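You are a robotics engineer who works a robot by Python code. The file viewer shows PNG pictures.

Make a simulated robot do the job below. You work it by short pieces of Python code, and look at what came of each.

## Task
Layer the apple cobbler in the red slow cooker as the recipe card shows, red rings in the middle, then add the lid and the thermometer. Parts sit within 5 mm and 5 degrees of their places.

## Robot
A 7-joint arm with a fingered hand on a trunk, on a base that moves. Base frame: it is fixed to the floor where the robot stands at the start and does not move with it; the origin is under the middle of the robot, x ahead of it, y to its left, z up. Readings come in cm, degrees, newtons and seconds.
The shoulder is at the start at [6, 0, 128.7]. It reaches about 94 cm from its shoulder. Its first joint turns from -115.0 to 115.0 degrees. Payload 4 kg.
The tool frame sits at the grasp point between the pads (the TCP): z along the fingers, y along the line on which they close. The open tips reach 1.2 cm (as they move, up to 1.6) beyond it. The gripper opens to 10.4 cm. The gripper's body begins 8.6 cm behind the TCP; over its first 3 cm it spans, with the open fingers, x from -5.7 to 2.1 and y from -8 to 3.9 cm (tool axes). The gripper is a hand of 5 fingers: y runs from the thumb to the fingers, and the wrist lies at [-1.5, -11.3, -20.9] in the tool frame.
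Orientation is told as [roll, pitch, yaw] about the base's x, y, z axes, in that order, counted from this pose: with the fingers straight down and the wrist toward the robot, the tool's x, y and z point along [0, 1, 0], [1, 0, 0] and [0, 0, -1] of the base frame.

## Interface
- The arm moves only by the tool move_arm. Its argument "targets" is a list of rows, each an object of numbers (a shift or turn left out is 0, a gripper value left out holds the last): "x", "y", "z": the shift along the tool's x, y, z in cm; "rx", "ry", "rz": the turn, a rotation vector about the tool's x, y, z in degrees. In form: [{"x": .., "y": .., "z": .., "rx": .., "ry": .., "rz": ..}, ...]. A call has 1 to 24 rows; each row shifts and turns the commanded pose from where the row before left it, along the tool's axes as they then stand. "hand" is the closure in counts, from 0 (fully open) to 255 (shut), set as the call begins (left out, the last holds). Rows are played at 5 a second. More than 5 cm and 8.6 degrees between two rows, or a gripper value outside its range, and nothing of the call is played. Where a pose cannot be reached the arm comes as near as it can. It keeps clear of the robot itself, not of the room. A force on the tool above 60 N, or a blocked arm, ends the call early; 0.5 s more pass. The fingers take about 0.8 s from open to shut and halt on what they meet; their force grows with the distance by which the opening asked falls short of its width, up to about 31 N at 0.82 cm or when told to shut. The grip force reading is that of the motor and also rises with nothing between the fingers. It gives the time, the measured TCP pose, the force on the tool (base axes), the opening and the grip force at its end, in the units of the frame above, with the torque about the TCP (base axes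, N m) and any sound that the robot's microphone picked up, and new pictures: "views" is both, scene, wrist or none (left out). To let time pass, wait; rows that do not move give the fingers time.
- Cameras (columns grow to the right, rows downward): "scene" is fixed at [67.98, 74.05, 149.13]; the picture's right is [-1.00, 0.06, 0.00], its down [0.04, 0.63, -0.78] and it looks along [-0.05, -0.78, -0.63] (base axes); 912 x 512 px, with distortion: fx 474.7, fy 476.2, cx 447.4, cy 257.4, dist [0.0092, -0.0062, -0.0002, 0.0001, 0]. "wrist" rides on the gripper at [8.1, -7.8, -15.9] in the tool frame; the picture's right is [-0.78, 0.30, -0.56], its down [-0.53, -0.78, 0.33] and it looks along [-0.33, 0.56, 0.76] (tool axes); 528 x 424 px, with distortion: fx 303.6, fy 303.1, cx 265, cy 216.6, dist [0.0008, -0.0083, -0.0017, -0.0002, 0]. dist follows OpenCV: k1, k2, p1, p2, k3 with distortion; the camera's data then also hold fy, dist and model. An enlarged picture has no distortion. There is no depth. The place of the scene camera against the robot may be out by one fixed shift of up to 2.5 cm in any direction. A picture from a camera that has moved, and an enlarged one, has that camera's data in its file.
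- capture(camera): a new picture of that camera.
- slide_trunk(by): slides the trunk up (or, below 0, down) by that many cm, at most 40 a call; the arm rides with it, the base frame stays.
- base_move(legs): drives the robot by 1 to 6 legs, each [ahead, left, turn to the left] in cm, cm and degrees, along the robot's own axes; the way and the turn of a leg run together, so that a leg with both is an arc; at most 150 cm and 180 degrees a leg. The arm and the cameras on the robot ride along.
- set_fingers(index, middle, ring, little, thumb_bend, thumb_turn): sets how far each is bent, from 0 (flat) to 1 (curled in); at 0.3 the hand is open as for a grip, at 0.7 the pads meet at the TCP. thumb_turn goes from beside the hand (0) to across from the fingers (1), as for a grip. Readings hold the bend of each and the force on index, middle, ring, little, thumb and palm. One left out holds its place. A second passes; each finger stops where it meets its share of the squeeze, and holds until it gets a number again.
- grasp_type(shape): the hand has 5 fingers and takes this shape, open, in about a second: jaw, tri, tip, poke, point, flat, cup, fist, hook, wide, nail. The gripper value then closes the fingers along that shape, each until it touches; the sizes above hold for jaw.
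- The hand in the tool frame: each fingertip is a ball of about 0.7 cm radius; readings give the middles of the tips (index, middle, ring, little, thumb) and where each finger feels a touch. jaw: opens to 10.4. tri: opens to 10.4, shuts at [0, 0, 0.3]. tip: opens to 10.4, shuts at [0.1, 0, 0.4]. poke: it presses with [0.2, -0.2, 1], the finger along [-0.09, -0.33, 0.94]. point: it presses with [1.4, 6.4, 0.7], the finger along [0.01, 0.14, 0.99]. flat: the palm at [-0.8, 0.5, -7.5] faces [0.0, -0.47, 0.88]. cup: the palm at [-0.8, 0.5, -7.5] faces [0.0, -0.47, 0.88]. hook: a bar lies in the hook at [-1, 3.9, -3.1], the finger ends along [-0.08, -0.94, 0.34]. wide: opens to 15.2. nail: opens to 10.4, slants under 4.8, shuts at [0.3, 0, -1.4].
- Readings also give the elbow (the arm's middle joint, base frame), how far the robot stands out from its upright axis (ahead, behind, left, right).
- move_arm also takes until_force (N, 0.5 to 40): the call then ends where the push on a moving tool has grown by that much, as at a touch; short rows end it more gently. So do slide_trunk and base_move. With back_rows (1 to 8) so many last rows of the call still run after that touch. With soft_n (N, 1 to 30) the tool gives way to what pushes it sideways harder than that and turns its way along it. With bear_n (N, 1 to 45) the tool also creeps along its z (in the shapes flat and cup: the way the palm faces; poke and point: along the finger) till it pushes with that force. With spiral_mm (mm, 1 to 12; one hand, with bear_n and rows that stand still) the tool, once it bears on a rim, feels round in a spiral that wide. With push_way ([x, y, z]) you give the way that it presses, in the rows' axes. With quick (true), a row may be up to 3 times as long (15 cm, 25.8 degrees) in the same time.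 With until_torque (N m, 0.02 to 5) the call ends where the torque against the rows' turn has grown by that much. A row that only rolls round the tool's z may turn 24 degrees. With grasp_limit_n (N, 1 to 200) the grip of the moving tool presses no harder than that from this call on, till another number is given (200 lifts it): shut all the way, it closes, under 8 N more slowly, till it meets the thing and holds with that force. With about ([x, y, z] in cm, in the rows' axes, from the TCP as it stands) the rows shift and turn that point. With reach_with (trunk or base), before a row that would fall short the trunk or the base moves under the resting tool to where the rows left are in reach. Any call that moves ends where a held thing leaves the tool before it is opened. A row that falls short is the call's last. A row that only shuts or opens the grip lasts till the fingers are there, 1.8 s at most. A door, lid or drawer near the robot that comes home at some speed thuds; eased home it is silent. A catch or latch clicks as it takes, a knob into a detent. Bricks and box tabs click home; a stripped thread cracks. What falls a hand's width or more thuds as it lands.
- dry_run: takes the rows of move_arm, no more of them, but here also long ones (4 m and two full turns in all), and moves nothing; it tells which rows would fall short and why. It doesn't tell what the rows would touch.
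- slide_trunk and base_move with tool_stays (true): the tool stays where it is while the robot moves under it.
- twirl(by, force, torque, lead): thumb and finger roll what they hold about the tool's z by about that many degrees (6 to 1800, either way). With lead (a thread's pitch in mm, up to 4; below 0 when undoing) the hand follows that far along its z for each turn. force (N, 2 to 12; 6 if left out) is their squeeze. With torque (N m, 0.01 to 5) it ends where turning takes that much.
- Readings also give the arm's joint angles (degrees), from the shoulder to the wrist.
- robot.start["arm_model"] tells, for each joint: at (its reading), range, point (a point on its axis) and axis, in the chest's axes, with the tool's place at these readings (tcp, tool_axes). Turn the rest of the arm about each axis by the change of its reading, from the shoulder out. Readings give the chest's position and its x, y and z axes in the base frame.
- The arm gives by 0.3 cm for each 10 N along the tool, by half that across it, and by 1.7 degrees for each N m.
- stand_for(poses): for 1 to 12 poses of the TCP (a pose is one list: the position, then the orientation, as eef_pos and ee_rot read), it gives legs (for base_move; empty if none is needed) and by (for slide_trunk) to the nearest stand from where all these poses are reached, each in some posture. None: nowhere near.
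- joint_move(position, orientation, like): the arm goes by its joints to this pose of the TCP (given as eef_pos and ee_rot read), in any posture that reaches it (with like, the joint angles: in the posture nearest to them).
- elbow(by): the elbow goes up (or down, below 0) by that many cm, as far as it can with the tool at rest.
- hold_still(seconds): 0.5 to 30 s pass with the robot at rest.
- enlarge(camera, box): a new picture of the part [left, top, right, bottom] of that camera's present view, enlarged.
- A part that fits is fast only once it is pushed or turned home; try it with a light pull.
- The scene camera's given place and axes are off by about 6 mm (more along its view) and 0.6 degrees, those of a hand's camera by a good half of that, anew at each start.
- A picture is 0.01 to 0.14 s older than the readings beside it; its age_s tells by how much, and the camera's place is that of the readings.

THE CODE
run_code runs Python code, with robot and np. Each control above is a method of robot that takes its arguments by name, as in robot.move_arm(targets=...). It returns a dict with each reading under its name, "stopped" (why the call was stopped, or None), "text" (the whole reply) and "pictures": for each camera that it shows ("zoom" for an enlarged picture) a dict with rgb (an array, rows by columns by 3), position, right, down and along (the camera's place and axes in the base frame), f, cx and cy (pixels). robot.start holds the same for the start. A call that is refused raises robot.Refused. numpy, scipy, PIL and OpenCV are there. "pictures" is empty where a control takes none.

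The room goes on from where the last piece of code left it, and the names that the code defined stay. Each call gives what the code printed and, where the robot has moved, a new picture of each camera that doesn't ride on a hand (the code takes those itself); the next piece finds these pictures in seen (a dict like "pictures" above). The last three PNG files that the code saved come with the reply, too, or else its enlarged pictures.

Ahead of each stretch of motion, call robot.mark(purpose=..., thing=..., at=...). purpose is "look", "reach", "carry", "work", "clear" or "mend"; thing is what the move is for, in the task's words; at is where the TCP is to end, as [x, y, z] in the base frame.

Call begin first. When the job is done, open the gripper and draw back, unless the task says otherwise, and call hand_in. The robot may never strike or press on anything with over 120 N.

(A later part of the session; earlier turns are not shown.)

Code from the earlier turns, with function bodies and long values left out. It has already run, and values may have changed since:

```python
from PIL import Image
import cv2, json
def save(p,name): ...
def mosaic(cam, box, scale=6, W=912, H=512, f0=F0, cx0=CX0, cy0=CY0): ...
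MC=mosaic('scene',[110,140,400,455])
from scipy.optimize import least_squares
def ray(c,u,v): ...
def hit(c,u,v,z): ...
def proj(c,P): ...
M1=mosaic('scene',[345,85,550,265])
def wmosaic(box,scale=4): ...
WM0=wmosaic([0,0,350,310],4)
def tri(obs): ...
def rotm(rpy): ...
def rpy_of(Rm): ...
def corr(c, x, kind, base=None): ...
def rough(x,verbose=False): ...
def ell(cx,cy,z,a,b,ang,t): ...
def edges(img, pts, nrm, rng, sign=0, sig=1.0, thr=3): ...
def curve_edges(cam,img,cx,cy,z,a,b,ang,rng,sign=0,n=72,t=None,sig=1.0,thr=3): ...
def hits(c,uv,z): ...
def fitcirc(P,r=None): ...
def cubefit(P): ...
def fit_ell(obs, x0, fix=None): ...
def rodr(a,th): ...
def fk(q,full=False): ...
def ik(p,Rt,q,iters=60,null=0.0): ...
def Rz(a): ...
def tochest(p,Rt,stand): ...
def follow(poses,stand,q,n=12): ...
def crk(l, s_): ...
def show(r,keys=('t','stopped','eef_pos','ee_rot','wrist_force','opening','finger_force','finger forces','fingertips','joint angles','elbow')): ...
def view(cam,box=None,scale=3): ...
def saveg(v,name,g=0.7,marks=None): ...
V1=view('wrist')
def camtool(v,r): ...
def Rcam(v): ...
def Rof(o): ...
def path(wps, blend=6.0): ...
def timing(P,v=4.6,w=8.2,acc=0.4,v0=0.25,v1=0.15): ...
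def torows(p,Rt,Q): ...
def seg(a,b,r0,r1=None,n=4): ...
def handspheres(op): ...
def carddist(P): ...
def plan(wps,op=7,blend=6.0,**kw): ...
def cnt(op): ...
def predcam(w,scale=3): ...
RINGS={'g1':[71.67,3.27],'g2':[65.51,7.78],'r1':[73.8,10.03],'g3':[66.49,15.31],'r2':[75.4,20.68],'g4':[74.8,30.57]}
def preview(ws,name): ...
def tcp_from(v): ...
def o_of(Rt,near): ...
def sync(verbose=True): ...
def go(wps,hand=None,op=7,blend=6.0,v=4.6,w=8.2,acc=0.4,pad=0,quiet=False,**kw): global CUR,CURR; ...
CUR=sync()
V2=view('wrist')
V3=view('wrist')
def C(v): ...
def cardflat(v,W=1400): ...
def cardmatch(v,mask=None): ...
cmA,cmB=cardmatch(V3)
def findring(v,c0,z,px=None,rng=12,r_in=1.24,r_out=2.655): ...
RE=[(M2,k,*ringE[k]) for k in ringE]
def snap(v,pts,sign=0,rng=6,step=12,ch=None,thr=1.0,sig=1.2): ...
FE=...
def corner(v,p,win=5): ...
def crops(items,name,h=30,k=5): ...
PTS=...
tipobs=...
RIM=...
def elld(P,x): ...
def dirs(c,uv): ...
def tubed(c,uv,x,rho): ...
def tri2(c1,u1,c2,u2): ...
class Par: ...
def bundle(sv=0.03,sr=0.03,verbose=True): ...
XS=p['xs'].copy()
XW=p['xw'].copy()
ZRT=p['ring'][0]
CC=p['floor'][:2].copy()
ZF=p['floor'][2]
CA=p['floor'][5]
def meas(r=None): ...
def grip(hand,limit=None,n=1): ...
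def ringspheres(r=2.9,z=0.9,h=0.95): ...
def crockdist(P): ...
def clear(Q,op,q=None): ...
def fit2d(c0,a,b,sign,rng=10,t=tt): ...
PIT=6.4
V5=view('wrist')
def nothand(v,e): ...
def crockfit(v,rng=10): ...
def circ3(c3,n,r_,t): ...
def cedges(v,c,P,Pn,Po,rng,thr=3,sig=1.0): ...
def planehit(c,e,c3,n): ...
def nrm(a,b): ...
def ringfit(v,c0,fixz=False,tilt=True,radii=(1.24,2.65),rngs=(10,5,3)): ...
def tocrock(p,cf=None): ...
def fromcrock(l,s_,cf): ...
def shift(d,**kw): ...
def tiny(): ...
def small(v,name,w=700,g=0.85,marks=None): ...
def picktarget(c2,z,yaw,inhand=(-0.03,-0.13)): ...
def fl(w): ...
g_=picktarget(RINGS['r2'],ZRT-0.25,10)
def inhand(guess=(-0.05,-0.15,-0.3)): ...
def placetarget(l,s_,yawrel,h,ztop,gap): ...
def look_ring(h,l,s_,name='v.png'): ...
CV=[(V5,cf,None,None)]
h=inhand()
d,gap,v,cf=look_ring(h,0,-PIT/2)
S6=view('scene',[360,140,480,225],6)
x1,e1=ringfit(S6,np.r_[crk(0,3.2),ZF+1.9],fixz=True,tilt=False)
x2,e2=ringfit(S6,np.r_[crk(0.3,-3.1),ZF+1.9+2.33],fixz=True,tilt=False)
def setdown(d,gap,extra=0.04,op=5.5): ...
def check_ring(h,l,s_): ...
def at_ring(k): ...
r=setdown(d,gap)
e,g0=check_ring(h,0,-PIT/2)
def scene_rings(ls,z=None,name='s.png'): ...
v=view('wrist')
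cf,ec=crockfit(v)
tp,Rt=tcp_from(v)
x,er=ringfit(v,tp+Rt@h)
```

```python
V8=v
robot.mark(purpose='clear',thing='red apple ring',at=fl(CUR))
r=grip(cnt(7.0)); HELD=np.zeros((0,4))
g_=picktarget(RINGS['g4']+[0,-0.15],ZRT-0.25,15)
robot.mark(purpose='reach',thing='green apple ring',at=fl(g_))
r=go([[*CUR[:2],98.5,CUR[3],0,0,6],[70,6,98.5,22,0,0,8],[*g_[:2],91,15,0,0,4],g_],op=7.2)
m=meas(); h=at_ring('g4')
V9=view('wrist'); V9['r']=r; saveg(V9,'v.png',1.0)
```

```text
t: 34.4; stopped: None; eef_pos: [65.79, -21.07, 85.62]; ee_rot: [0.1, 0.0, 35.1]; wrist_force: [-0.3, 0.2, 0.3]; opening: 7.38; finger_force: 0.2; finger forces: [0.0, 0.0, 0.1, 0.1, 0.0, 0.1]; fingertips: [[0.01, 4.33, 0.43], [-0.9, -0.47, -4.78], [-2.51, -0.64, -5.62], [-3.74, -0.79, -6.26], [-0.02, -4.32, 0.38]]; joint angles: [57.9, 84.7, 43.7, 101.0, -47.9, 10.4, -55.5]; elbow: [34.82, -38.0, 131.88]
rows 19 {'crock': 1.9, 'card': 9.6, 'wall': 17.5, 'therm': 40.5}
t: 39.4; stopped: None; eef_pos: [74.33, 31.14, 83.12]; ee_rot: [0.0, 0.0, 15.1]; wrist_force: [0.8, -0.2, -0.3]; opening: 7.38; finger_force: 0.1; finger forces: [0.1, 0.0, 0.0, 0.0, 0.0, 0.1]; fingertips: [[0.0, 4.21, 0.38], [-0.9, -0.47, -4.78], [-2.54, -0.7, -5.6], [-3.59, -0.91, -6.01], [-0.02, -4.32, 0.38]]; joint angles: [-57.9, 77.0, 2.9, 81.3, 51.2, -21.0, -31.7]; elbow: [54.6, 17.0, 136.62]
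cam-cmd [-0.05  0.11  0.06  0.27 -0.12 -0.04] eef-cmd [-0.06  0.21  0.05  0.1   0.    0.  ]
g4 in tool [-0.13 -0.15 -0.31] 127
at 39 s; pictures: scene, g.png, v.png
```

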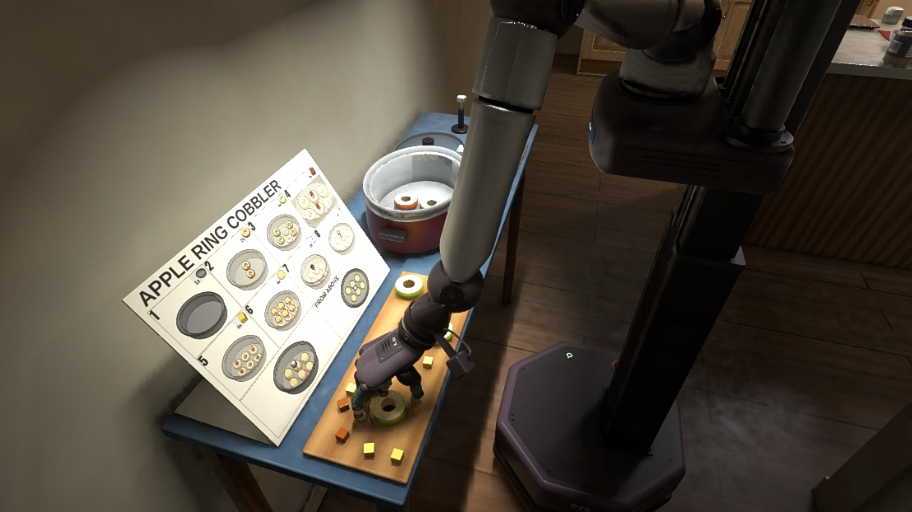

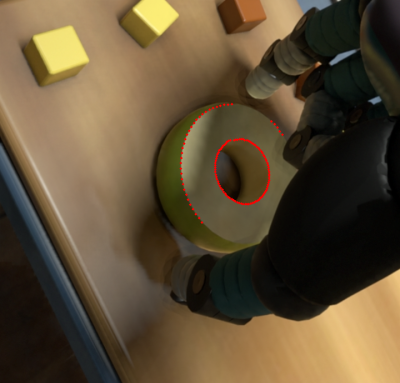

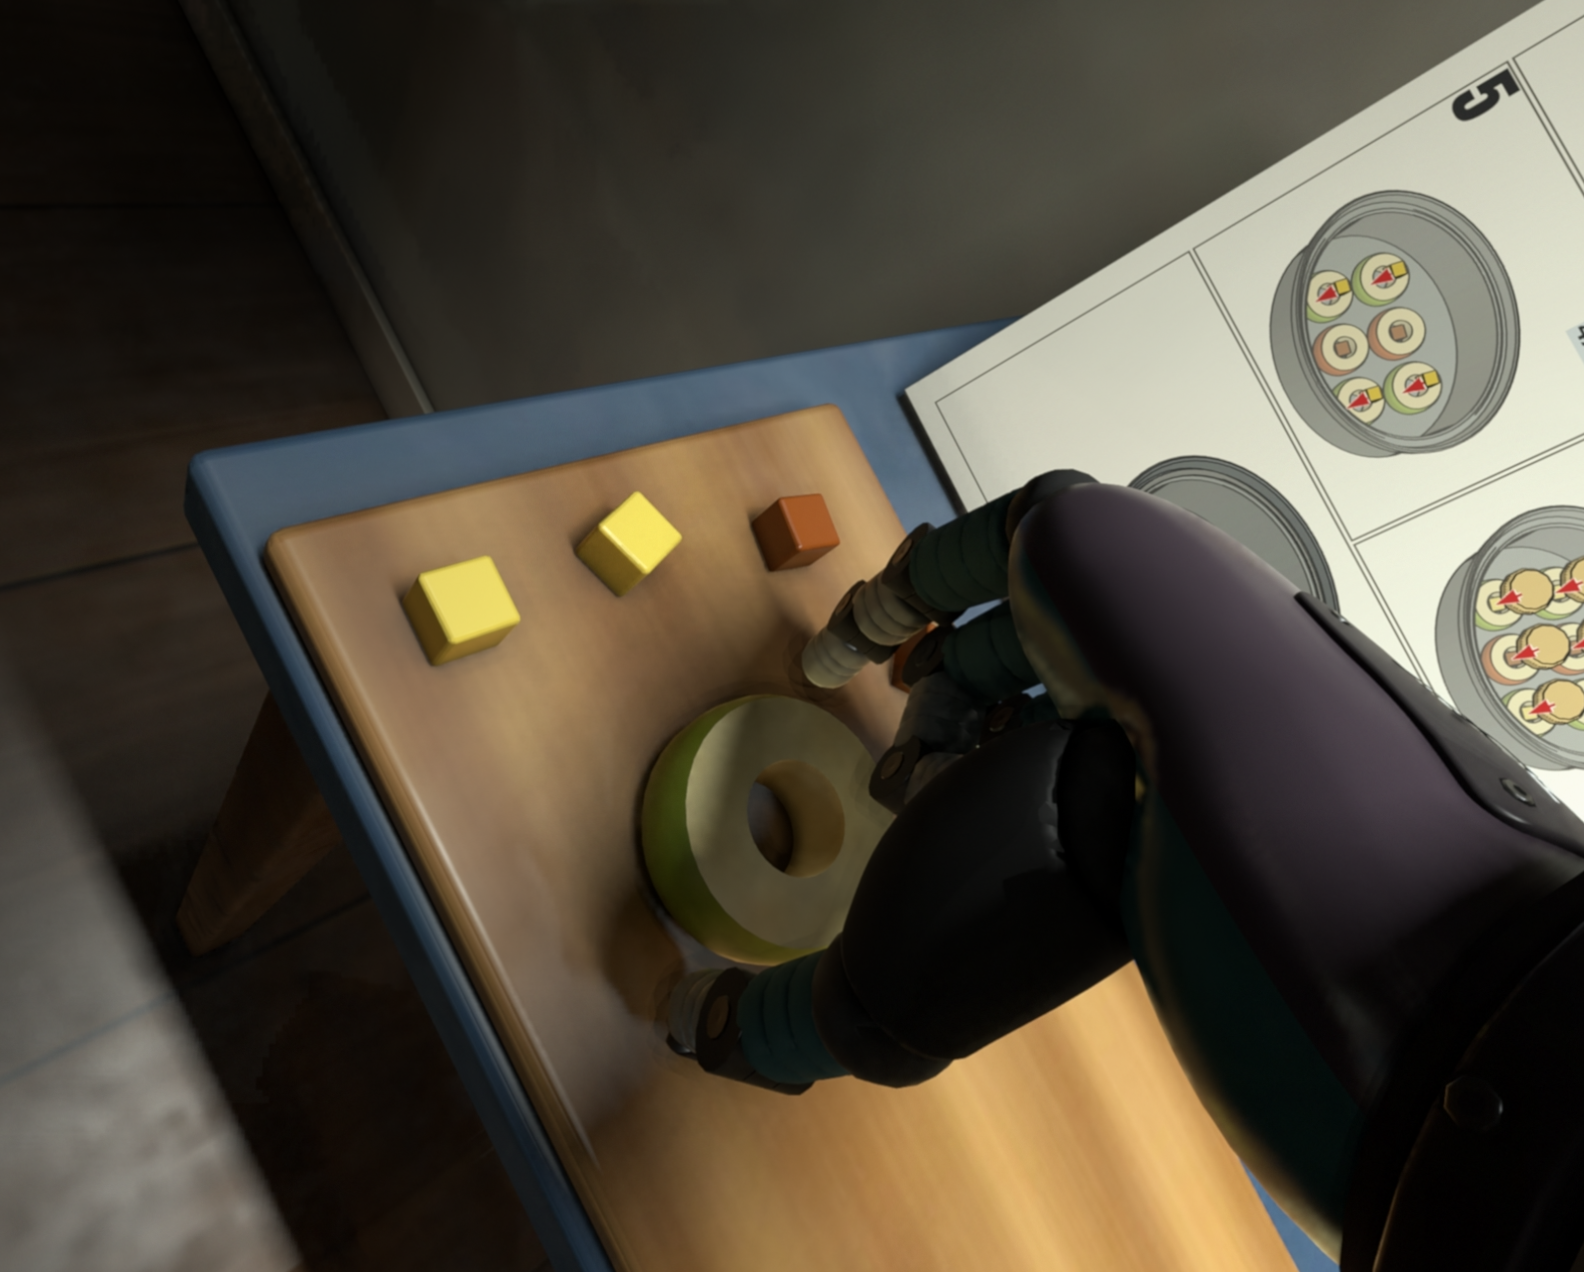

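```python
LEDGE=[(V5,snap(V5,[(8,602),(150,487),(300,407),(450,362),(620,346),(800,365),(950,412)],0,rng=7)),
(V2,snap(V2,[(143,460),(160,385),(230,305),(370,269),(500,283),(650,345),(780,450),(850,545)],0,rng=6))]
INNER=[(V5,snap(V5,[(8,805),(160,603),(300,497),(500,411),(690,392),(850,410),(1000,465)],0,rng=5)),
(V2,snap(V2,[(191,450),(205,395),(270,328),(360,298)],0,rng=5)),(V2,snap(V2,[(192,510),(215,600),(300,720),(430,812),(560,860),(660,871),(780,843),(850,775),(870,700)],0,rng=5)),
(M1,snap(M1,[(410,419),(500,415),(600,435),(680,490),(703,555)],0,rng=5))]
V5c=V5['rgb'][250:900,0:1100].copy()
for e in list(LEDGE[0][1])+list(INNER[0][1]): cv2.circle(V5c,(int(e[0]),int(e[1])-250),2,(255,0,0),-1)
V2c=V2['rgb'][250:900,0:1100].copy()
for e in list(LEDGE[1][1])+list(INNER[1][1])+list(INNER[2][1]): cv2.circle(V2c,(int(e[0]),int(e[1])-250),2,(255,0,0),-1)
Image.fromarray(np.vstack([V5c,V2c])).save('d.png')
```

```text
at 39 s; pictures: d.png
```

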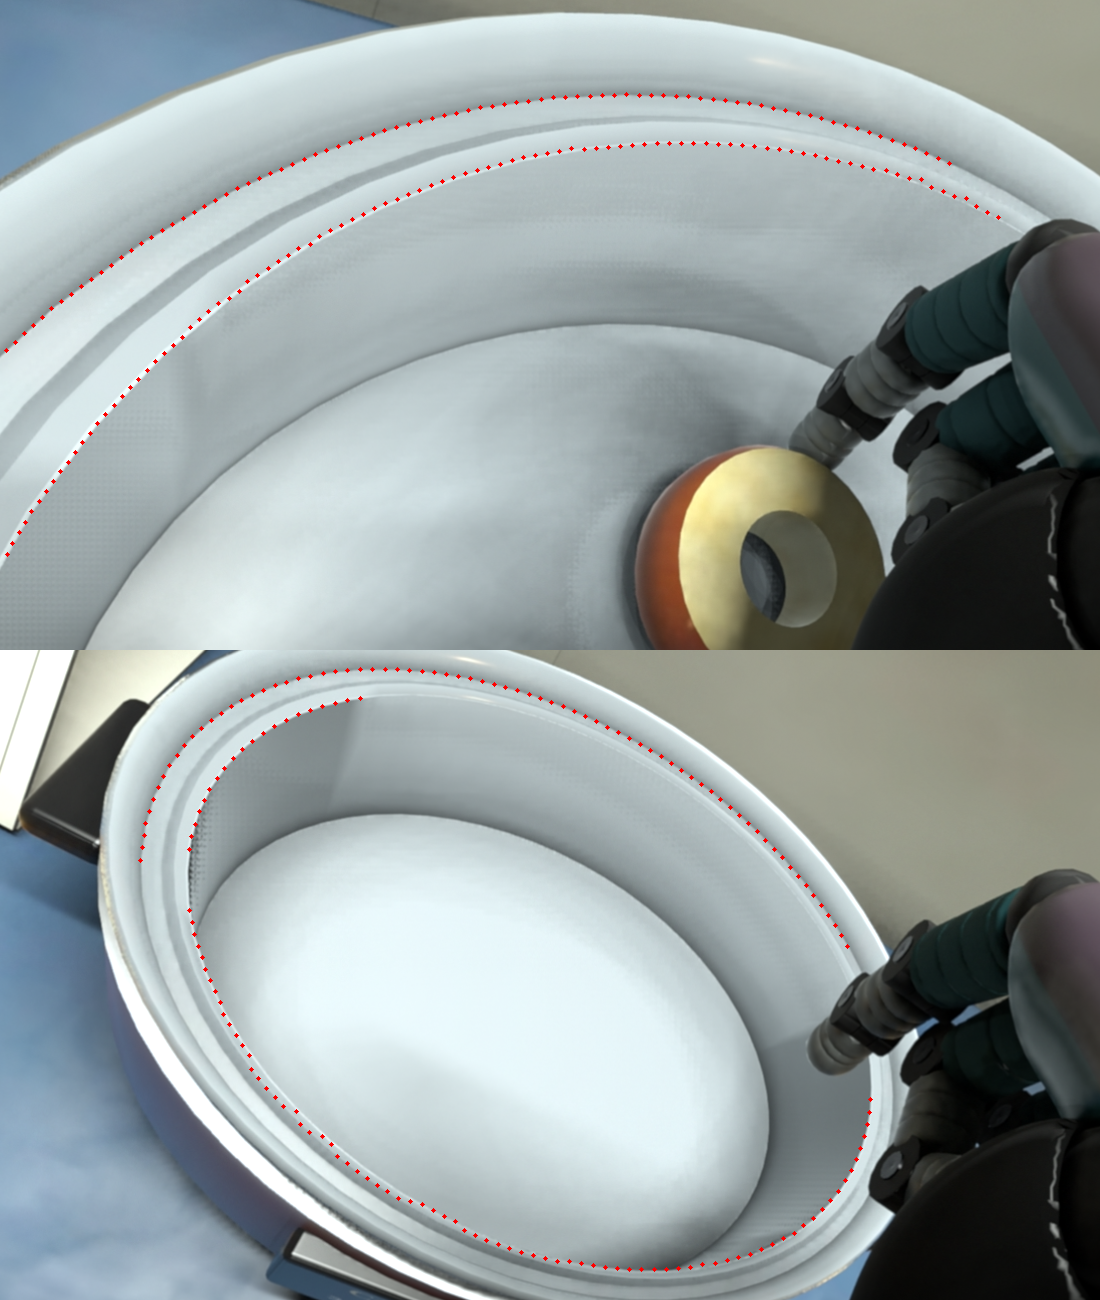

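```python
def sub(e,n=40): return e[np.linspace(0,len(e)-1,min(n,len(e))).astype(int)]
EXTRA=[V5,CV[1][0],V8]
for v in EXTRA: FE.append((v,sub(crockfit(v)[1],60)))
e,e2,xi,xo=findring(V9,RINGS['g4'],ZRT,(797,818)); x9,e9=ringfit(V9,np.r_[RINGS['g4'],ZRT]); d9=np.linalg.norm(hits(C(V9),e9,x9[2])[:,:2]-x9[:2],axis=1); RE.append((V9,'g4',e9[d9<2],e9[d9>2]))
WV=[WM0,V1,V2,V3,V9]+EXTRA
def bundle(sv=0.1,sr=0.08,verbose=True):
    P_=Par(); P_.add('xs',XS); P_.add('xw',XW)
    for i,v in enumerate(WV): P_.add(f'v{i}',np.zeros(6))
    for k in RINGS: P_.add(k,RINGS[k])
    P_.add('ring',[ZRT,1.24,2.65]); P_.add('floor',[*CC,ZF,12.5,9.8,CA]); P_.add('rim',[92.6,14.53,11.37,0.4]); P_.add('ztray',80.55)
    P_.add('ledge',[91.9,14.1,11.0]); P_.add('inner',[91.7,12.7,10.0])
    ids=[id(a) for a in WV]
    def f(x,vb=False):
        p=P_.get(x); cams={}
        def cm(v):
            if id(v) not in cams:
                if v['kind']=='scene': cams[id(v)]=corr(v,p['xs'],'scene')
                else: cams[id(v)]=corr(v,p['xw']+p['v%d'%ids.index(id(v))],'wrist')
            return cams[id(v)]
        R_={}
        R_['ring']=np.concatenate([np.r_[np.linalg.norm(hits(cm(v),e,p['ring'][0])[:,:2]-p[k],axis=1)-p['ring'][1],np.linalg.norm(hits(cm(v),e2,p['ring'][0])[:,:2]-p[k],axis=1)-p['ring'][2]] for v,k,e,e2 in RE])/0.04
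        R_['floor']=np.concatenate([elld(hits(cm(v),e,p['floor'][2]),p['floor']) for v,e in FE])/0.06
        xr=np.r_[p['floor'][:2],p['rim'][:3],p['floor'][5]]
        R_['rim']=np.r_[np.concatenate([tubed(cm(v),e,xr,p['rim'][3]) for v,e in RIM])/0.1,(p['rim'][3]-0.4)/0.1]
        for nm,L in (('ledge',LEDGE),('inner',INNER)):
            xr=np.r_[p['floor'][:2],p[nm],p['floor'][5]]; R_[nm]=np.concatenate([elld(hits(cm(v),e,xr[2]),xr) for v,e in L])/(0.06 if nm=='ledge' else 0.2)
        Pc,g=tri2(cm(MC),cmA,cm(V3),cmB); Pm=Pc-Pc.mean(0); n=np.linalg.svd(Pm,full_matrices=False)[2][2]; n*=np.sign(n[2])
        R_['card']=np.r_[g/0.03,Pm@n/0.05]
        o=[]; pts={}
        for k,ob in PTS.items():
            Pk,_=tri([(cm(v),uv) for v,uv in ob]); pts[k]=Pk
            for v,uv in ob: o+=list((proj(cm(v),Pk)[0]-uv)/(0.6 if k=='knob' else 1.2))
            if k.startswith('tray'): o.append((Pk[2]-p['ztray'][0])/0.05)
        R_['pts']=np.array(o); o=[]
        for sv_,wv,i,uv in tipobs:
            tp,Rt=tcp_from(corr(wv,p['v%d'%ids.index(id(wv))],'wrist')); o+=list((proj(cm(sv_),tp+Rt@np.array(wv['r']['fingertips'][i]))[0]-uv)/3)
        R_['tips']=np.array(o)
        R_['prior']=np.r_[p['xs'][:3]/1.5,p['xs'][3:]/0.45,p['xw'][:3]/0.25,p['xw'][3:]/0.25]
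        R_['views']=np.concatenate([p[f'v{i}']/np.r_[[sv]*3,[sr]*3] for i in range(len(WV))])
        if vb:
            print({k:float(np.sqrt((R_[k]**2).mean()).round(2)) for k in R_}); print('tips',R_['tips'].round(1)); print({k:v.round(2) for k,v in pts.items()})
        return np.concatenate(list(R_.values()))
    so=least_squares(f,P_.x,loss='soft_l1',f_scale=2.0,x_scale='jac'); p=P_.get(so.x)
    sd=P_.get(np.sqrt(np.diag(np.linalg.pinv(so.jac.T@so.jac))))
    if verbose:
        f(so.x,True)
        for k in p: print(k,p[k].round(3),'+-',sd[k].round(2))
    return p
p=bundle(); tiny()
```

```text
{'ring': 0.12, 'floor': 0.17, 'rim': 0.09, 'ledge': 0.09, 'inner': 0.27, 'card': 0.19, 'pts': 0.43, 'tips': 0.57, 'prior': 0.74, 'views': 0.51}
tips [ 0.1 -0.4  0.6 -0.2 -0.2  0.4  0.9  0.1 -0.4  0.4  1.4 -0.3]
{'trayNL': array([ 44.83, -34.82,  80.54]), 'trayNR': array([ 35.04, -59.65,  80.55]), 'trayFR': array([ 48.78, -65.11,  80.54]), 'trayFL': array([ 58.57, -40.23,  80.54]), 'knob': array([ 65.8 , -57.38,  84.43])}
xs [-0.549 -0.675 -1.61   0.775 -0.245  0.209] +- [0.15 0.15 0.14 0.05 0.05 0.08]
xw [-0.019  0.085 -0.242 -0.115  0.105 -0.108] +- [0.06 0.06 0.09 0.08 0.07 0.08]
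v0 [-0.016  0.026 -0.011 -0.012  0.021 -0.008] +- [0.08 0.08 0.08 0.06 0.06 0.05]
v1 [-0.065  0.047  0.043 -0.037  0.009 -0.077] +- [0.08 0.08 0.07 0.06 0.07 0.06]
v2 [ 0.207 -0.038  0.001 -0.011  0.048  0.013] +- [0.07 0.06 0.05 0.06 0.07 0.06]
v3 [ 0.101 -0.007 -0.007 -0.005  0.001  0.013] +- [0.06 0.06 0.07 0.06 0.06 0.05]
v4 [-0.049 -0.01  -0.02   0.002 -0.023  0.008] +- [0.08 0.07 0.07 0.08 0.08 0.08]
v5 [ 0.011 -0.043  0.017  0.031 -0.006  0.003] +- [0.06 0.07 0.06 0.07 0.07 0.08]
v6 [-0.012 -0.04   0.106  0.029  0.005  0.017] +- [0.06 0.07 0.07 0.08 0.07 0.08]
v7 [-0.083 -0.088 -0.038  0.029 -0.03   0.019] +- [0.06 0.07 0.07 0.08 0.08 0.08]
g1 [71.277  3.705] +- [0.06 0.12]
g2 [65.123  8.168] +- [0.07 0.11]
r1 [73.377 10.436] +- [0.07 0.11]
g3 [66.066 15.656] +- [0.07 0.11]
r2 [74.932 21.026] +- [0.08 0.1 ]
g4 [74.302 30.873] +- [0.09 0.1 ]
ring [83.341  1.238  2.647] +- [0.12 0.   0.01]
floor [ 68.969 -22.323  84.019  12.485   9.795  69.974] +- [0.06 0.09 0.08 0.02 0.02 0.18]
rim [92.604 14.521 11.353  0.386] +- [0.11 0.09 0.08 0.1 ]
ztray [80.543] +- [0.09]
ledge [91.607 14.027 11.018] +- [0.09 0.03 0.05]
inner [91.583 12.873 10.173] +- [0.08 0.04 0.03]
at 39 s; pictures: t.png
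```

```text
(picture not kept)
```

```python
XS=p['xs'].copy(); XW=p['xw'].copy()
for k in RINGS: RINGS[k]=p[k].copy()
ZRT=p['ring'][0]; CC=p['floor'][:2].copy(); ZF=p['floor'][2]; CA=p['floor'][5]; H0=CA-90; ZR=p['rim'][0]+p['rim'][3]
FA,FB=p['floor'][3:5]; LED=p['ledge'].copy(); LED[0]-=ZF; RIMP=p['rim'].copy(); RIMP[0]-=ZF
def outward(c,e,x):
    P=hits(c,e,x[2]); d=dirs(c,e); h=elld(P,x); n=np.stack([elld(P+[1e-3,0,0],x)-h,elld(P+[0,1e-3,0],x)-h],1)/1e-3
    return (d[:,:2]*n).sum(1)
def crockfit(v,rng=10,floor=True):
    c=C(v); g=v['rgb'].astype(float).mean(2); y=np.array([*CC,ZF,CA])
    XF=lambda y: np.r_[y[:3],FA,FB,y[3]]; XL=lambda y: np.r_[y[:2],y[2]+LED[0],LED[1:],y[3]]
    for rg in (rng,5,3):
        e=curve_edges(c,g,*XF(y),rg,-1,n=240,sig=1.2,thr=1.2); e=e[nothand(v,e)]
        e=e[elld(hits(c,e,ZF+7.6),np.r_[y[:2],0,12.6,9.9,CA])<-0.1]
        if not floor: e=e[:0]
        e2=curve_edges(c,g,*XL(y),rg*1.3,-1,n=240,sig=1.2,thr=1.2); e2=e2[nothand(v,e2)]; e2=e2[outward(c,e2,XL(y))>0.1]
        f=lambda y: np.r_[elld(hits(c,e,y[2]),XF(y)),elld(hits(c,e2,y[2]+LED[0]),XL(y)),(y[2]-ZF)*0.1,(y[3]-CA)*0.1]
        so=least_squares(f,y,loss='cauchy',f_scale=0.05 if rg==rng else 0.02); y=so.x
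    inl=np.abs(so.fun[:-2])<0.04
    return XF(y),np.vstack([e,e2])[inl]
for v in (V2,V5,CV[1][0],V8): cf,ec=crockfit(v); print(cf.round(2),len(ec))
tp,Rt=tcp_from(V8); x,er=ringfit(V8,tp+Rt@[-.29,-.3,-.37]); print(tocrock(x,cf).round(2),x[2]-1.9-cf[2])
scene_rings([(0,3.2),(0,-3.2)])
r=grip(255); print(r['touch']); h=inhand(); HELD=ringspheres(z=0.65)
p_=placetarget(PIT,-PIT/2,45,h,ZF+1.9,2.2)
robot.mark(purpose='carry',thing='green apple ring',at=fl(p_-[0,0,2.2,0,0,0]))
r=go([[*CUR[:2],90,CUR[3],0,0,4],[72,8,99.5,20,0,0,8],[*p_[:2],99.5,p_[3],0,0,6],p_],op=5.5)
m=meas(); d,gap,v,cf=look_ring(h,PIT,-PIT/2)
```

```text
[ 68.94 -22.12  83.89  12.48   9.8   69.86] 266
[ 68.92 -22.29  84.01  12.48   9.8   69.85] 165
[ 68.86 -22.38  84.11  12.48   9.8   69.91] 135
[ 69.   -22.47  84.03  12.48   9.8   69.97] 138
[-0.11 -3.24] -0.01401017823195616
(0, 3.2) err [-0.   -0.02] 109
(0, -3.2) err [-0.1  -0.06] 115
t: 41.5; stopped: None; eef_pos: [74.33, 31.13, 83.12]; ee_rot: [0.0, 0.0, 15.1]; wrist_force: [0.2, -0.1, 0.0]; opening: 4.92; finger_force: 8.3; finger forces: [7.7, 0.0, 0.0, 0.0, 7.7, 0.1]; fingertips: [[-0.03, 3.13, 0.45], [-0.92, -0.29, -5.37], [-2.36, -0.68, -6.17], [-3.62, -0.85, -6.76], [0.0, -3.49, 0.35]]; joint angles: [-57.9, 77.0, 2.9, 81.3, 51.1, -21.0, -31.7]; elbow: [54.38, 17.18, 136.69]
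[[-0.06, 2.72, 0.37], None, None, None, [-0.03, -2.88, 0.28]]
in tool [-0.21 -0.06 -0.25] tilt [0.7 0.3] 127
rows 17 {'crock': 1.3, 'card': 10.2, 'wall': 17.4, 'therm': 48.0}
t: 46.3; stopped: None; eef_pos: [68.04, -15.15, 88.04]; ee_rot: [0.1, 0.3, 25.0]; wrist_force: [-0.4, 0.9, -0.4]; opening: 4.96; finger_force: 7.6; finger forces: [7.7, 0.0, 0.0, 0.0, 7.8, 0.0]; fingertips: [[-0.03, 3.13, 0.45], [-0.89, -0.2, -5.76], [-2.55, -0.51, -6.51], [-3.65, -0.59, -7.09], [0.02, -3.43, 0.34]]; joint angles: [38.3, 71.9, 31.0, 109.5, -34.6, -10.8, -40.6]; elbow: [45.34, -31.99, 139.6]
cam-cmd [-0.11 -0.08  0.03 -0.01  0.06  0.25] eef-cmd [-0.17 -0.08  0.12  0.03  0.1   0.3 ]
crock [ 68.96 -22.34  84.01  12.48   9.8   69.55] 70 | ring in tool [-0.22 -0.07 -0.31] tilt [1.3 0.2] 112 in crock [ 6.24 -3.2 ] gap 2.35 d [0.06 0.14]
at 46 s; pictures: scene, s.png, v.png
```

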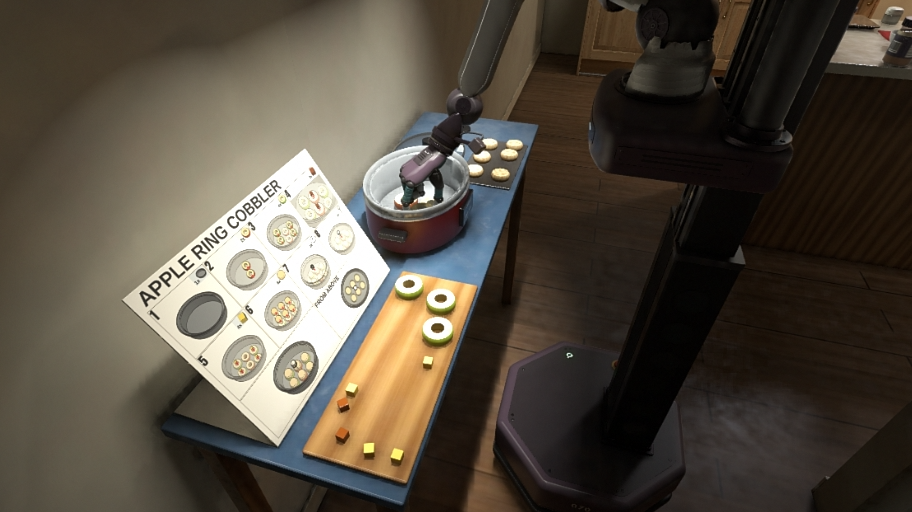

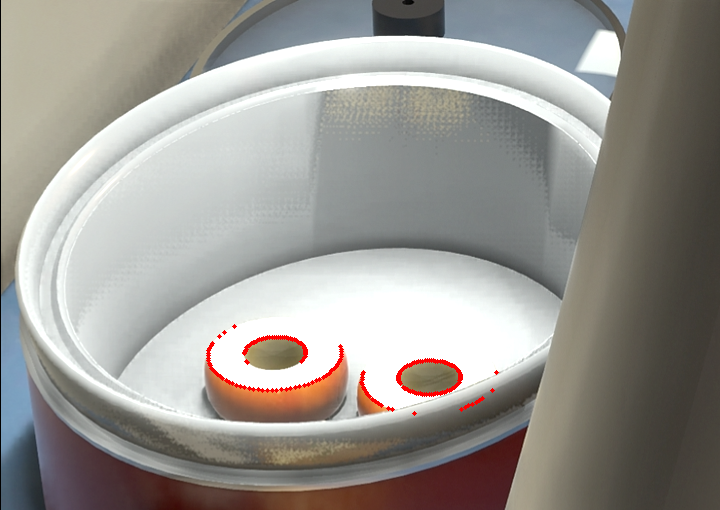

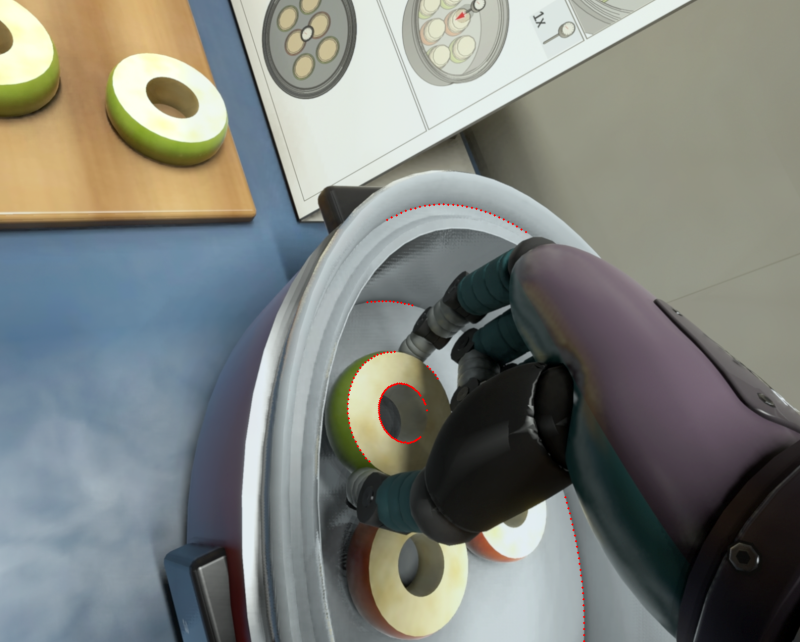

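```python
tiny()
r=setdown(d,gap); assert r['stopped'] is None
e,g0=check_ring(h,PIT,-PIT/2); assert np.abs(e).max()<0.2 and abs(g0)<0.15
robot.mark(purpose='clear',thing='green apple ring',at=fl(CUR))
r=grip(cnt(7.0)); HELD=np.zeros((0,4))
g_=picktarget(RINGS['g2'],ZRT-0.25,45,inhand=(0,-0.08))
robot.mark(purpose='reach',thing='green apple ring',at=fl(g_))
r=go([[*CUR[:2],98.5,CUR[3],0,0,6],[*(g_[:2]+[0,-1]),98.5,43,0,0,7],g_],op=7.2)
m=meas(); h=at_ring('g2')
```

```text
setdown None [0.01, -0.02, 1.2] [68.26, -14.82, 85.65] 48.1
placed error [0.2  0.12] gap -0.05 53 105
t: 49.6; stopped: None; eef_pos: [68.27, -14.82, 85.62]; ee_rot: [0.1, 0.3, 25.0]; wrist_force: [0.1, 0.2, -0.2]; opening: 7.1; finger_force: 0.1; finger forces: [0.1, 0.0, 0.1, 0.1, 0.0, 0.0]; fingertips: [[-0.01, 4.15, 0.34], [-0.89, -0.39, -4.68], [-2.49, -0.61, -5.64], [-3.74, -0.84, -6.25], [-0.07, -4.28, 0.3]]; joint angles: [36.8, 75.6, 29.5, 107.0, -35.0, -12.4, -41.2]; elbow: [46.43, -32.31, 137.43]
rows 13 {'crock': 1.5, 'card': 9.2, 'wall': 17.4, 'therm': 47.8}
t: 53.5; stopped: None; eef_pos: [65.3, 8.3, 83.28]; ee_rot: [0.2, 0.1, 45.2]; wrist_force: [0.1, -0.1, 0.6]; opening: 7.1; finger_force: 0.0; finger forces: [0.1, 0.0, 0.0, 0.0, 0.0, 0.0]; fingertips: [[-0.01, 4.15, 0.34], [-0.89, -0.39, -4.68], [-2.49, -0.61, -5.64], [-3.66, -0.9, -6.24], [-0.07, -4.28, 0.3]]; joint angles: [-2.2, 77.1, 22.0, 111.6, -22.2, -28.6, -39.8]; elbow: [60.23, -14.52, 136.71]
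cam-cmd [0.07 0.18 0.13 0.15 0.02 0.15] eef-cmd [0.02 0.15 0.19 0.2  0.2  0.1 ]
g2 in tool [ 0.03 -0.3  -0.12] 143
at 54 s; pictures: scene, t.png, g.png
```

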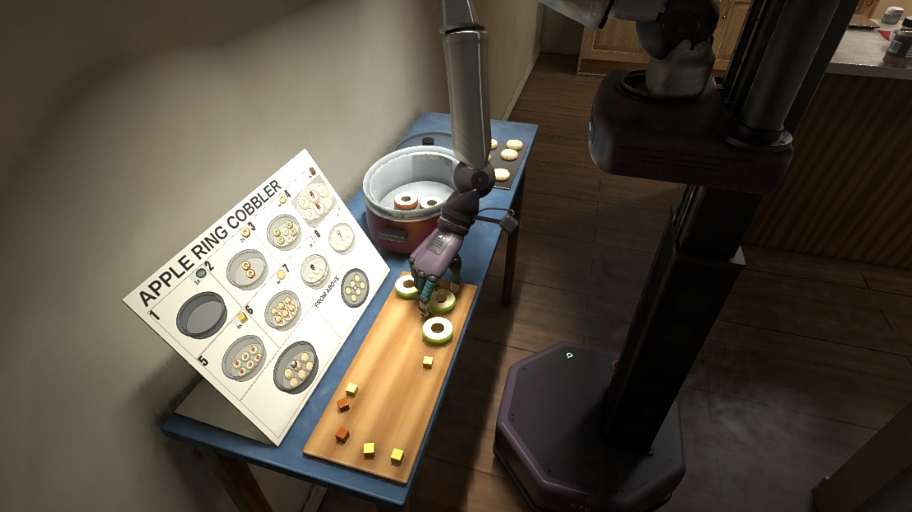

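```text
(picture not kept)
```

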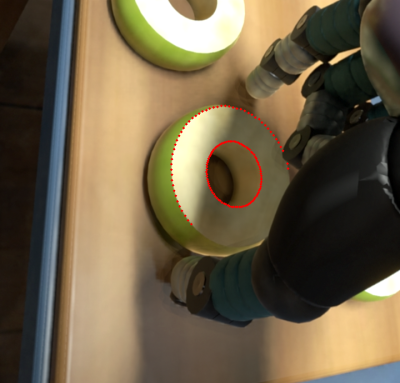

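```python
r=grip(255); print(r['touch']); h=inhand(); HELD=ringspheres(z=0.75)
p_=placetarget(-PIT,-PIT/2,135,h,ZF+1.9,2.2)
robot.mark(purpose='carry',thing='green apple ring',at=fl(p_-[0,0,2.2,0,0,0]))
r=go([[*(CUR[:2]+[0,-1]),100,55,0,0,8],[*p_[:2],100,p_[3]-3,0,0,6],p_],op=5.5)
m=meas(); d,gap,v,cf=look_ring(h,-PIT,-PIT/2)
def others(v,cf,ls):
    for l,s_ in ls:
        try:
            x,e=ringfit(v,np.r_[fromcrock(l,s_,cf),cf[2]+1.9],fixz=True,tilt=False); print((l,s_),'err',(tocrock(x,cf)-[l,s_]).round(2),len(e))
        except Exception as ex: print((l,s_),'not seen')
scene_rings([(0,3.2),(0,-3.2),(-6.4,-3.2)],name='s.png')
```

```text
t: 55.2; stopped: None; eef_pos: [65.3, 8.27, 83.28]; ee_rot: [0.2, 0.1, 45.2]; wrist_force: [-0.4, 0.4, 0.4]; opening: 5.05; finger_force: 7.8; finger forces: [7.6, 0.0, 0.0, 0.1, 7.6, 0.1]; fingertips: [[0.02, 3.07, 0.4], [-0.94, -0.28, -5.28], [-2.51, -0.63, -6.13], [-3.54, -0.79, -6.69], [-0.02, -3.57, 0.37]]; joint angles: [-2.1, 77.0, 22.0, 111.7, -22.2, -28.5, -39.8]; elbow: [60.23, -14.52, 136.71]
[[-0.07, 2.59, 0.36], None, None, None, [0.13, -3.05, 0.34]]
in tool [ 0.04 -0.16 -0.07] tilt [-0.2  0.4] 134
rows 16 {'crock': 1.5, 'card': 10.7, 'wall': 9.7, 'therm': 32.8}
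t: 59.9; stopped: None; eef_pos: [63.94, -26.99, 88.2]; ee_rot: [0.2, -0.3, 114.9]; wrist_force: [-0.1, -0.6, -0.3]; opening: 4.96; finger_force: 8.5; finger forces: [7.2, 0.1, 0.1, 0.0, 7.2, 0.0]; fingertips: [[0.02, 3.07, 0.4], [-0.91, -0.23, -5.88], [-2.57, -0.49, -6.64], [-3.72, -0.57, -6.93], [-0.05, -3.49, 0.34]]; joint angles: [50.0, 93.9, 59.5, 70.6, -49.3, 79.8, -127.1]; elbow: [39.93, -36.89, 126.78]
cam-cmd [ 0.16 -0.    0.06  0.1   0.05 -0.28] eef-cmd [ 0.1   0.16  0.1  -0.07  0.2  -0.3 ]
crock [ 68.99 -22.55  84.08  12.48   9.8   70.31] 98 | ring in tool [ 0.06 -0.2  -0.11] tilt [-0.8  0.9] 138 in crock [-6.19 -3.06] gap 2.29 d [-0.21 -0.15]
(0, 3.2) err [-0.02 -0.01] 149
(0, -3.2) err [-0.11 -0.05] 144
(-6.4, -3.2) err [-0.17  0.2 ] 44
at 60 s; pictures: scene, v.png, s.png
```

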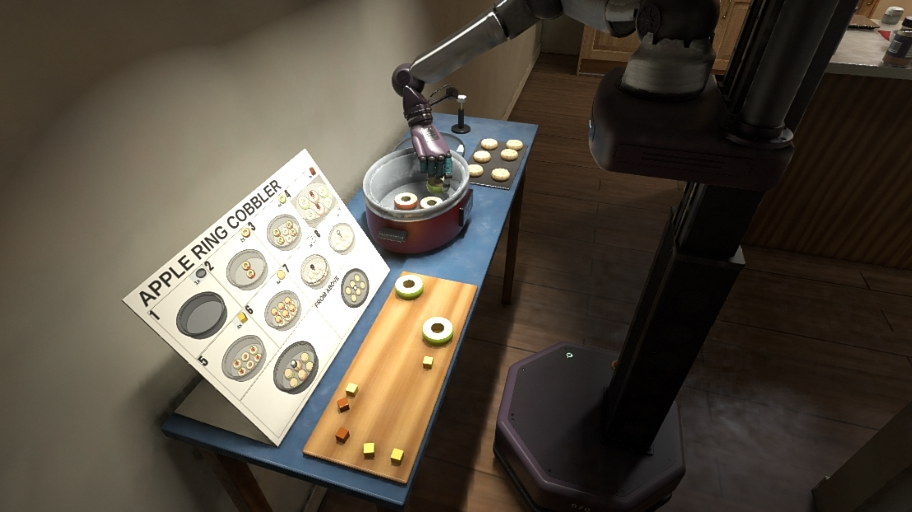

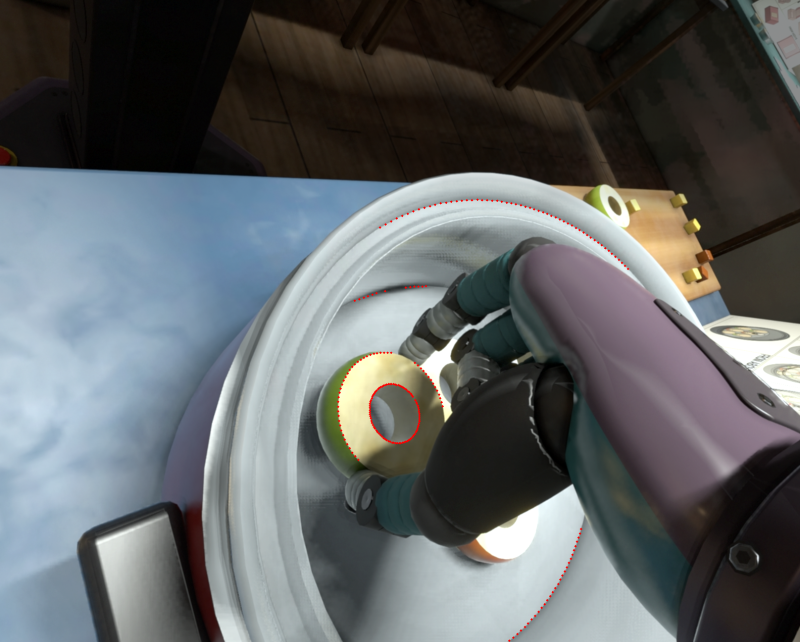

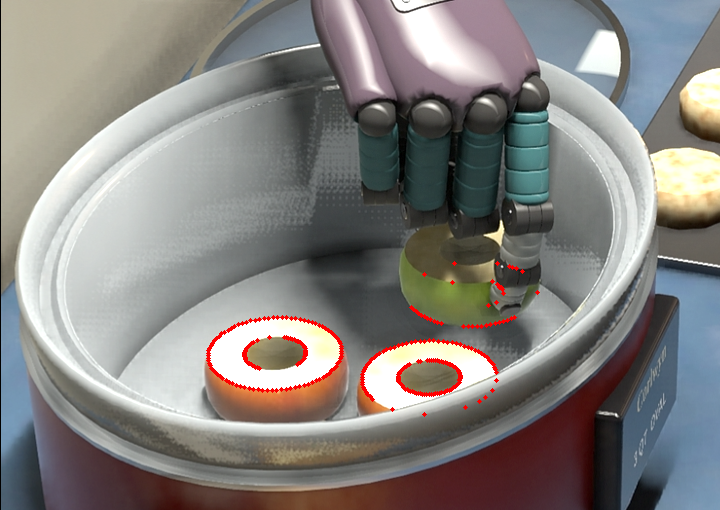

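```python
tiny()
r=setdown(d,gap); assert r['stopped'] is None
e,g0=check_ring(h,-PIT,-PIT/2); assert np.abs(e).max()<0.22 and abs(g0)<0.2
robot.mark(purpose='clear',thing='green apple ring',at=fl(CUR))
r=grip(cnt(7.0)); HELD=np.zeros((0,4))
g_=picktarget(RINGS['g3'],ZRT-0.25,15,inhand=(0,-0.08))
robot.mark(purpose='reach',thing='green apple ring',at=fl(g_))
r=go([[*CUR[:2],99,CUR[3]-3,0,0,6],[*(g_[:2]+[0,-2]),98.5,25,0,0,8],g_],op=7.2)
m=meas(); h=at_ring('g3')
_=scene_rings([(0,3.2),(0,-3.2),(-6.4,-3.2)],name='s.png')
```

```text
setdown None [0.44, -0.37, 1.39] [63.7, -27.21, 85.78] 61.8
placed error [-0.11 -0.06] gap -0.04 94 118
t: 63.3; stopped: None; eef_pos: [63.54, -27.16, 85.68]; ee_rot: [0.2, -0.3, 114.9]; wrist_force: [-0.2, -0.2, -0.5]; opening: 7.18; finger_force: 0.0; finger forces: [0.0, 0.1, 0.1, 0.0, 0.0, 0.1]; fingertips: [[0.02, 4.28, 0.37], [-0.89, -0.41, -4.62], [-2.5, -0.73, -5.56], [-3.58, -0.82, -6.41], [-0.07, -4.37, 0.31]]; joint angles: [49.8, 96.0, 58.7, 69.1, -50.3, 79.0, -128.2]; elbow: [39.81, -36.65, 124.99]
rows 19 {'crock': 1.4, 'card': 11.7, 'wall': 9.8, 'therm': 32.3}
t: 67.8; stopped: None; eef_pos: [66.17, 15.81, 82.99]; ee_rot: [0.1, 0.1, 15.0]; wrist_force: [-0.3, 0.4, 0.0]; opening: 7.18; finger_force: 0.0; finger forces: [0.0, 0.1, 0.1, 0.0, 0.1, 0.1]; fingertips: [[0.02, 4.28, 0.37], [-0.89, -0.41, -4.62], [-2.48, -0.78, -5.52], [-3.63, -0.69, -6.29], [-0.07, -4.37, 0.31]]; joint angles: [-32.3, 75.2, 15.5, 110.0, 18.5, -44.1, -21.4]; elbow: [60.56, 3.39, 137.58]
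cam-cmd [-0.13  0.28 -0.07  0.02 -0.05  0.2 ] eef-cmd [-0.07  0.2  -0.1  -0.    0.1   0.1 ]
g3 in tool [-0.11 -0.07 -0.34] 121
(0, 3.2) err [-0.01 -0.02] 114
(0, -3.2) err [-0.12 -0.05] 113
(-6.4, -3.2) err [-0.03 -0.08] 128
at 68 s; pictures: scene, t.png, g.png, s.png
```

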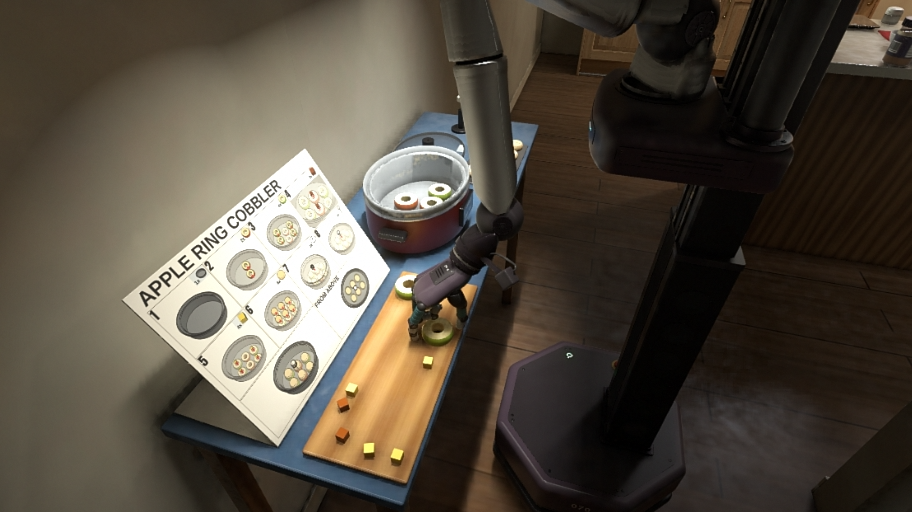

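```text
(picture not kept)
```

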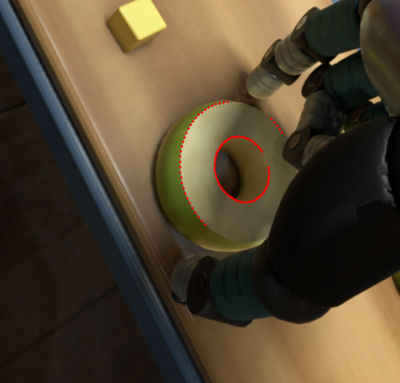

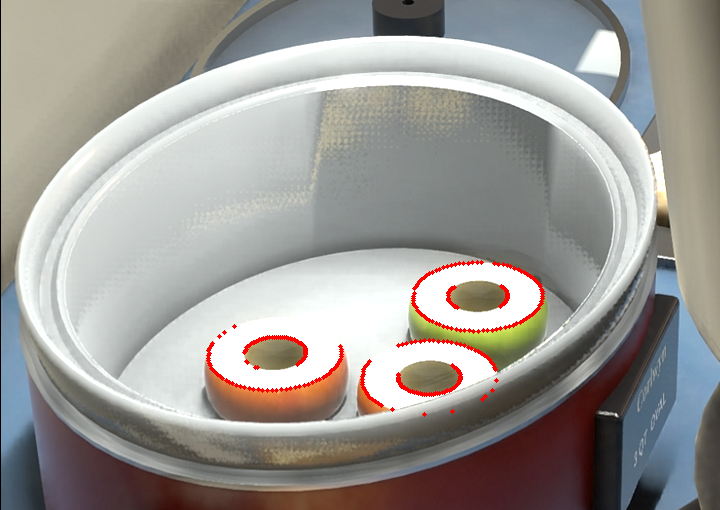

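```python
r=grip(255); print(r['touch']); h=inhand(); HELD=ringspheres(z=0.65)
p_=placetarget(PIT,PIT/2,-45,h,ZF+1.9,2.2)
robot.mark(purpose='carry',thing='green apple ring',at=fl(p_-[0,0,2.2,0,0,0]))
r=go([[*(CUR[:2]+[0,-1]),100,0,0,0,8],[*p_[:2],100,p_[3]+4,0,0,6],p_],op=5.5)
m=meas(); d,gap,v,cf=look_ring(h,PIT,PIT/2); others(v,cf,[(6.4,-3.2),(0,3.2)])
```

```text
t: 70.5; stopped: None; eef_pos: [66.16, 15.64, 83.02]; ee_rot: [0.0, 0.1, 15.0]; wrist_force: [-0.3, 1.0, 0.6]; opening: 4.94; finger_force: 7.8; finger forces: [8.2, 0.0, 0.0, 0.1, 8.2, 0.0]; fingertips: [[-0.08, 3.24, 0.38], [-0.96, -0.29, -5.78], [-2.52, -0.47, -6.56], [-3.72, -0.57, -6.99], [-0.03, -3.28, 0.26]]; joint angles: [-32.2, 75.1, 15.5, 110.0, 18.3, -44.1, -21.4]; elbow: [60.69, 3.43, 137.92]
[[0.0, 2.83, 0.4], None, None, None, [-0.09, -2.8, 0.4]]
in tool [-0.18  0.03 -0.28] tilt [0. 0.] 122
rows 16 {'crock': 1.2, 'card': 5.8, 'wall': 13.2, 'therm': 50.6}
t: 74.5; stopped: None; eef_pos: [74.32, -17.36, 87.79]; ee_rot: [-0.1, 0.3, -64.7]; wrist_force: [-0.9, -0.1, -0.8]; opening: 4.93; finger_force: 8.2; finger forces: [8.0, 0.0, 0.0, 0.0, 8.0, 0.1]; fingertips: [[-0.08, 3.24, 0.38], [-0.96, -0.29, -5.78], [-2.52, -0.47, -6.56], [-3.72, -0.57, -6.99], [-0.03, -3.28, 0.26]]; joint angles: [-16.7, 66.3, -2.8, 99.6, 80.0, -29.4, -22.8]; elbow: [59.72, -5.83, 142.93]
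cam-cmd [-0.13  0.05 -0.07  0.29 -0.25  0.3 ] eef-cmd [-0.1   0.02 -0.1   0.33 -0.1   0.3 ]
crock [ 68.92 -22.63  83.96  12.48   9.8   68.98] 97 | ring in tool [-0.14 -0.02 -0.37] tilt [-0.  -0.1] 126 in crock [6.79 3.  ] gap 2.32 d [ 0.05 -0.44]
(6.4, -3.2) err [ 0.34 -0.1 ] 92
(0, 3.2) err [-0.17  1.84] 3
at 74 s; pictures: scene, v.png
```

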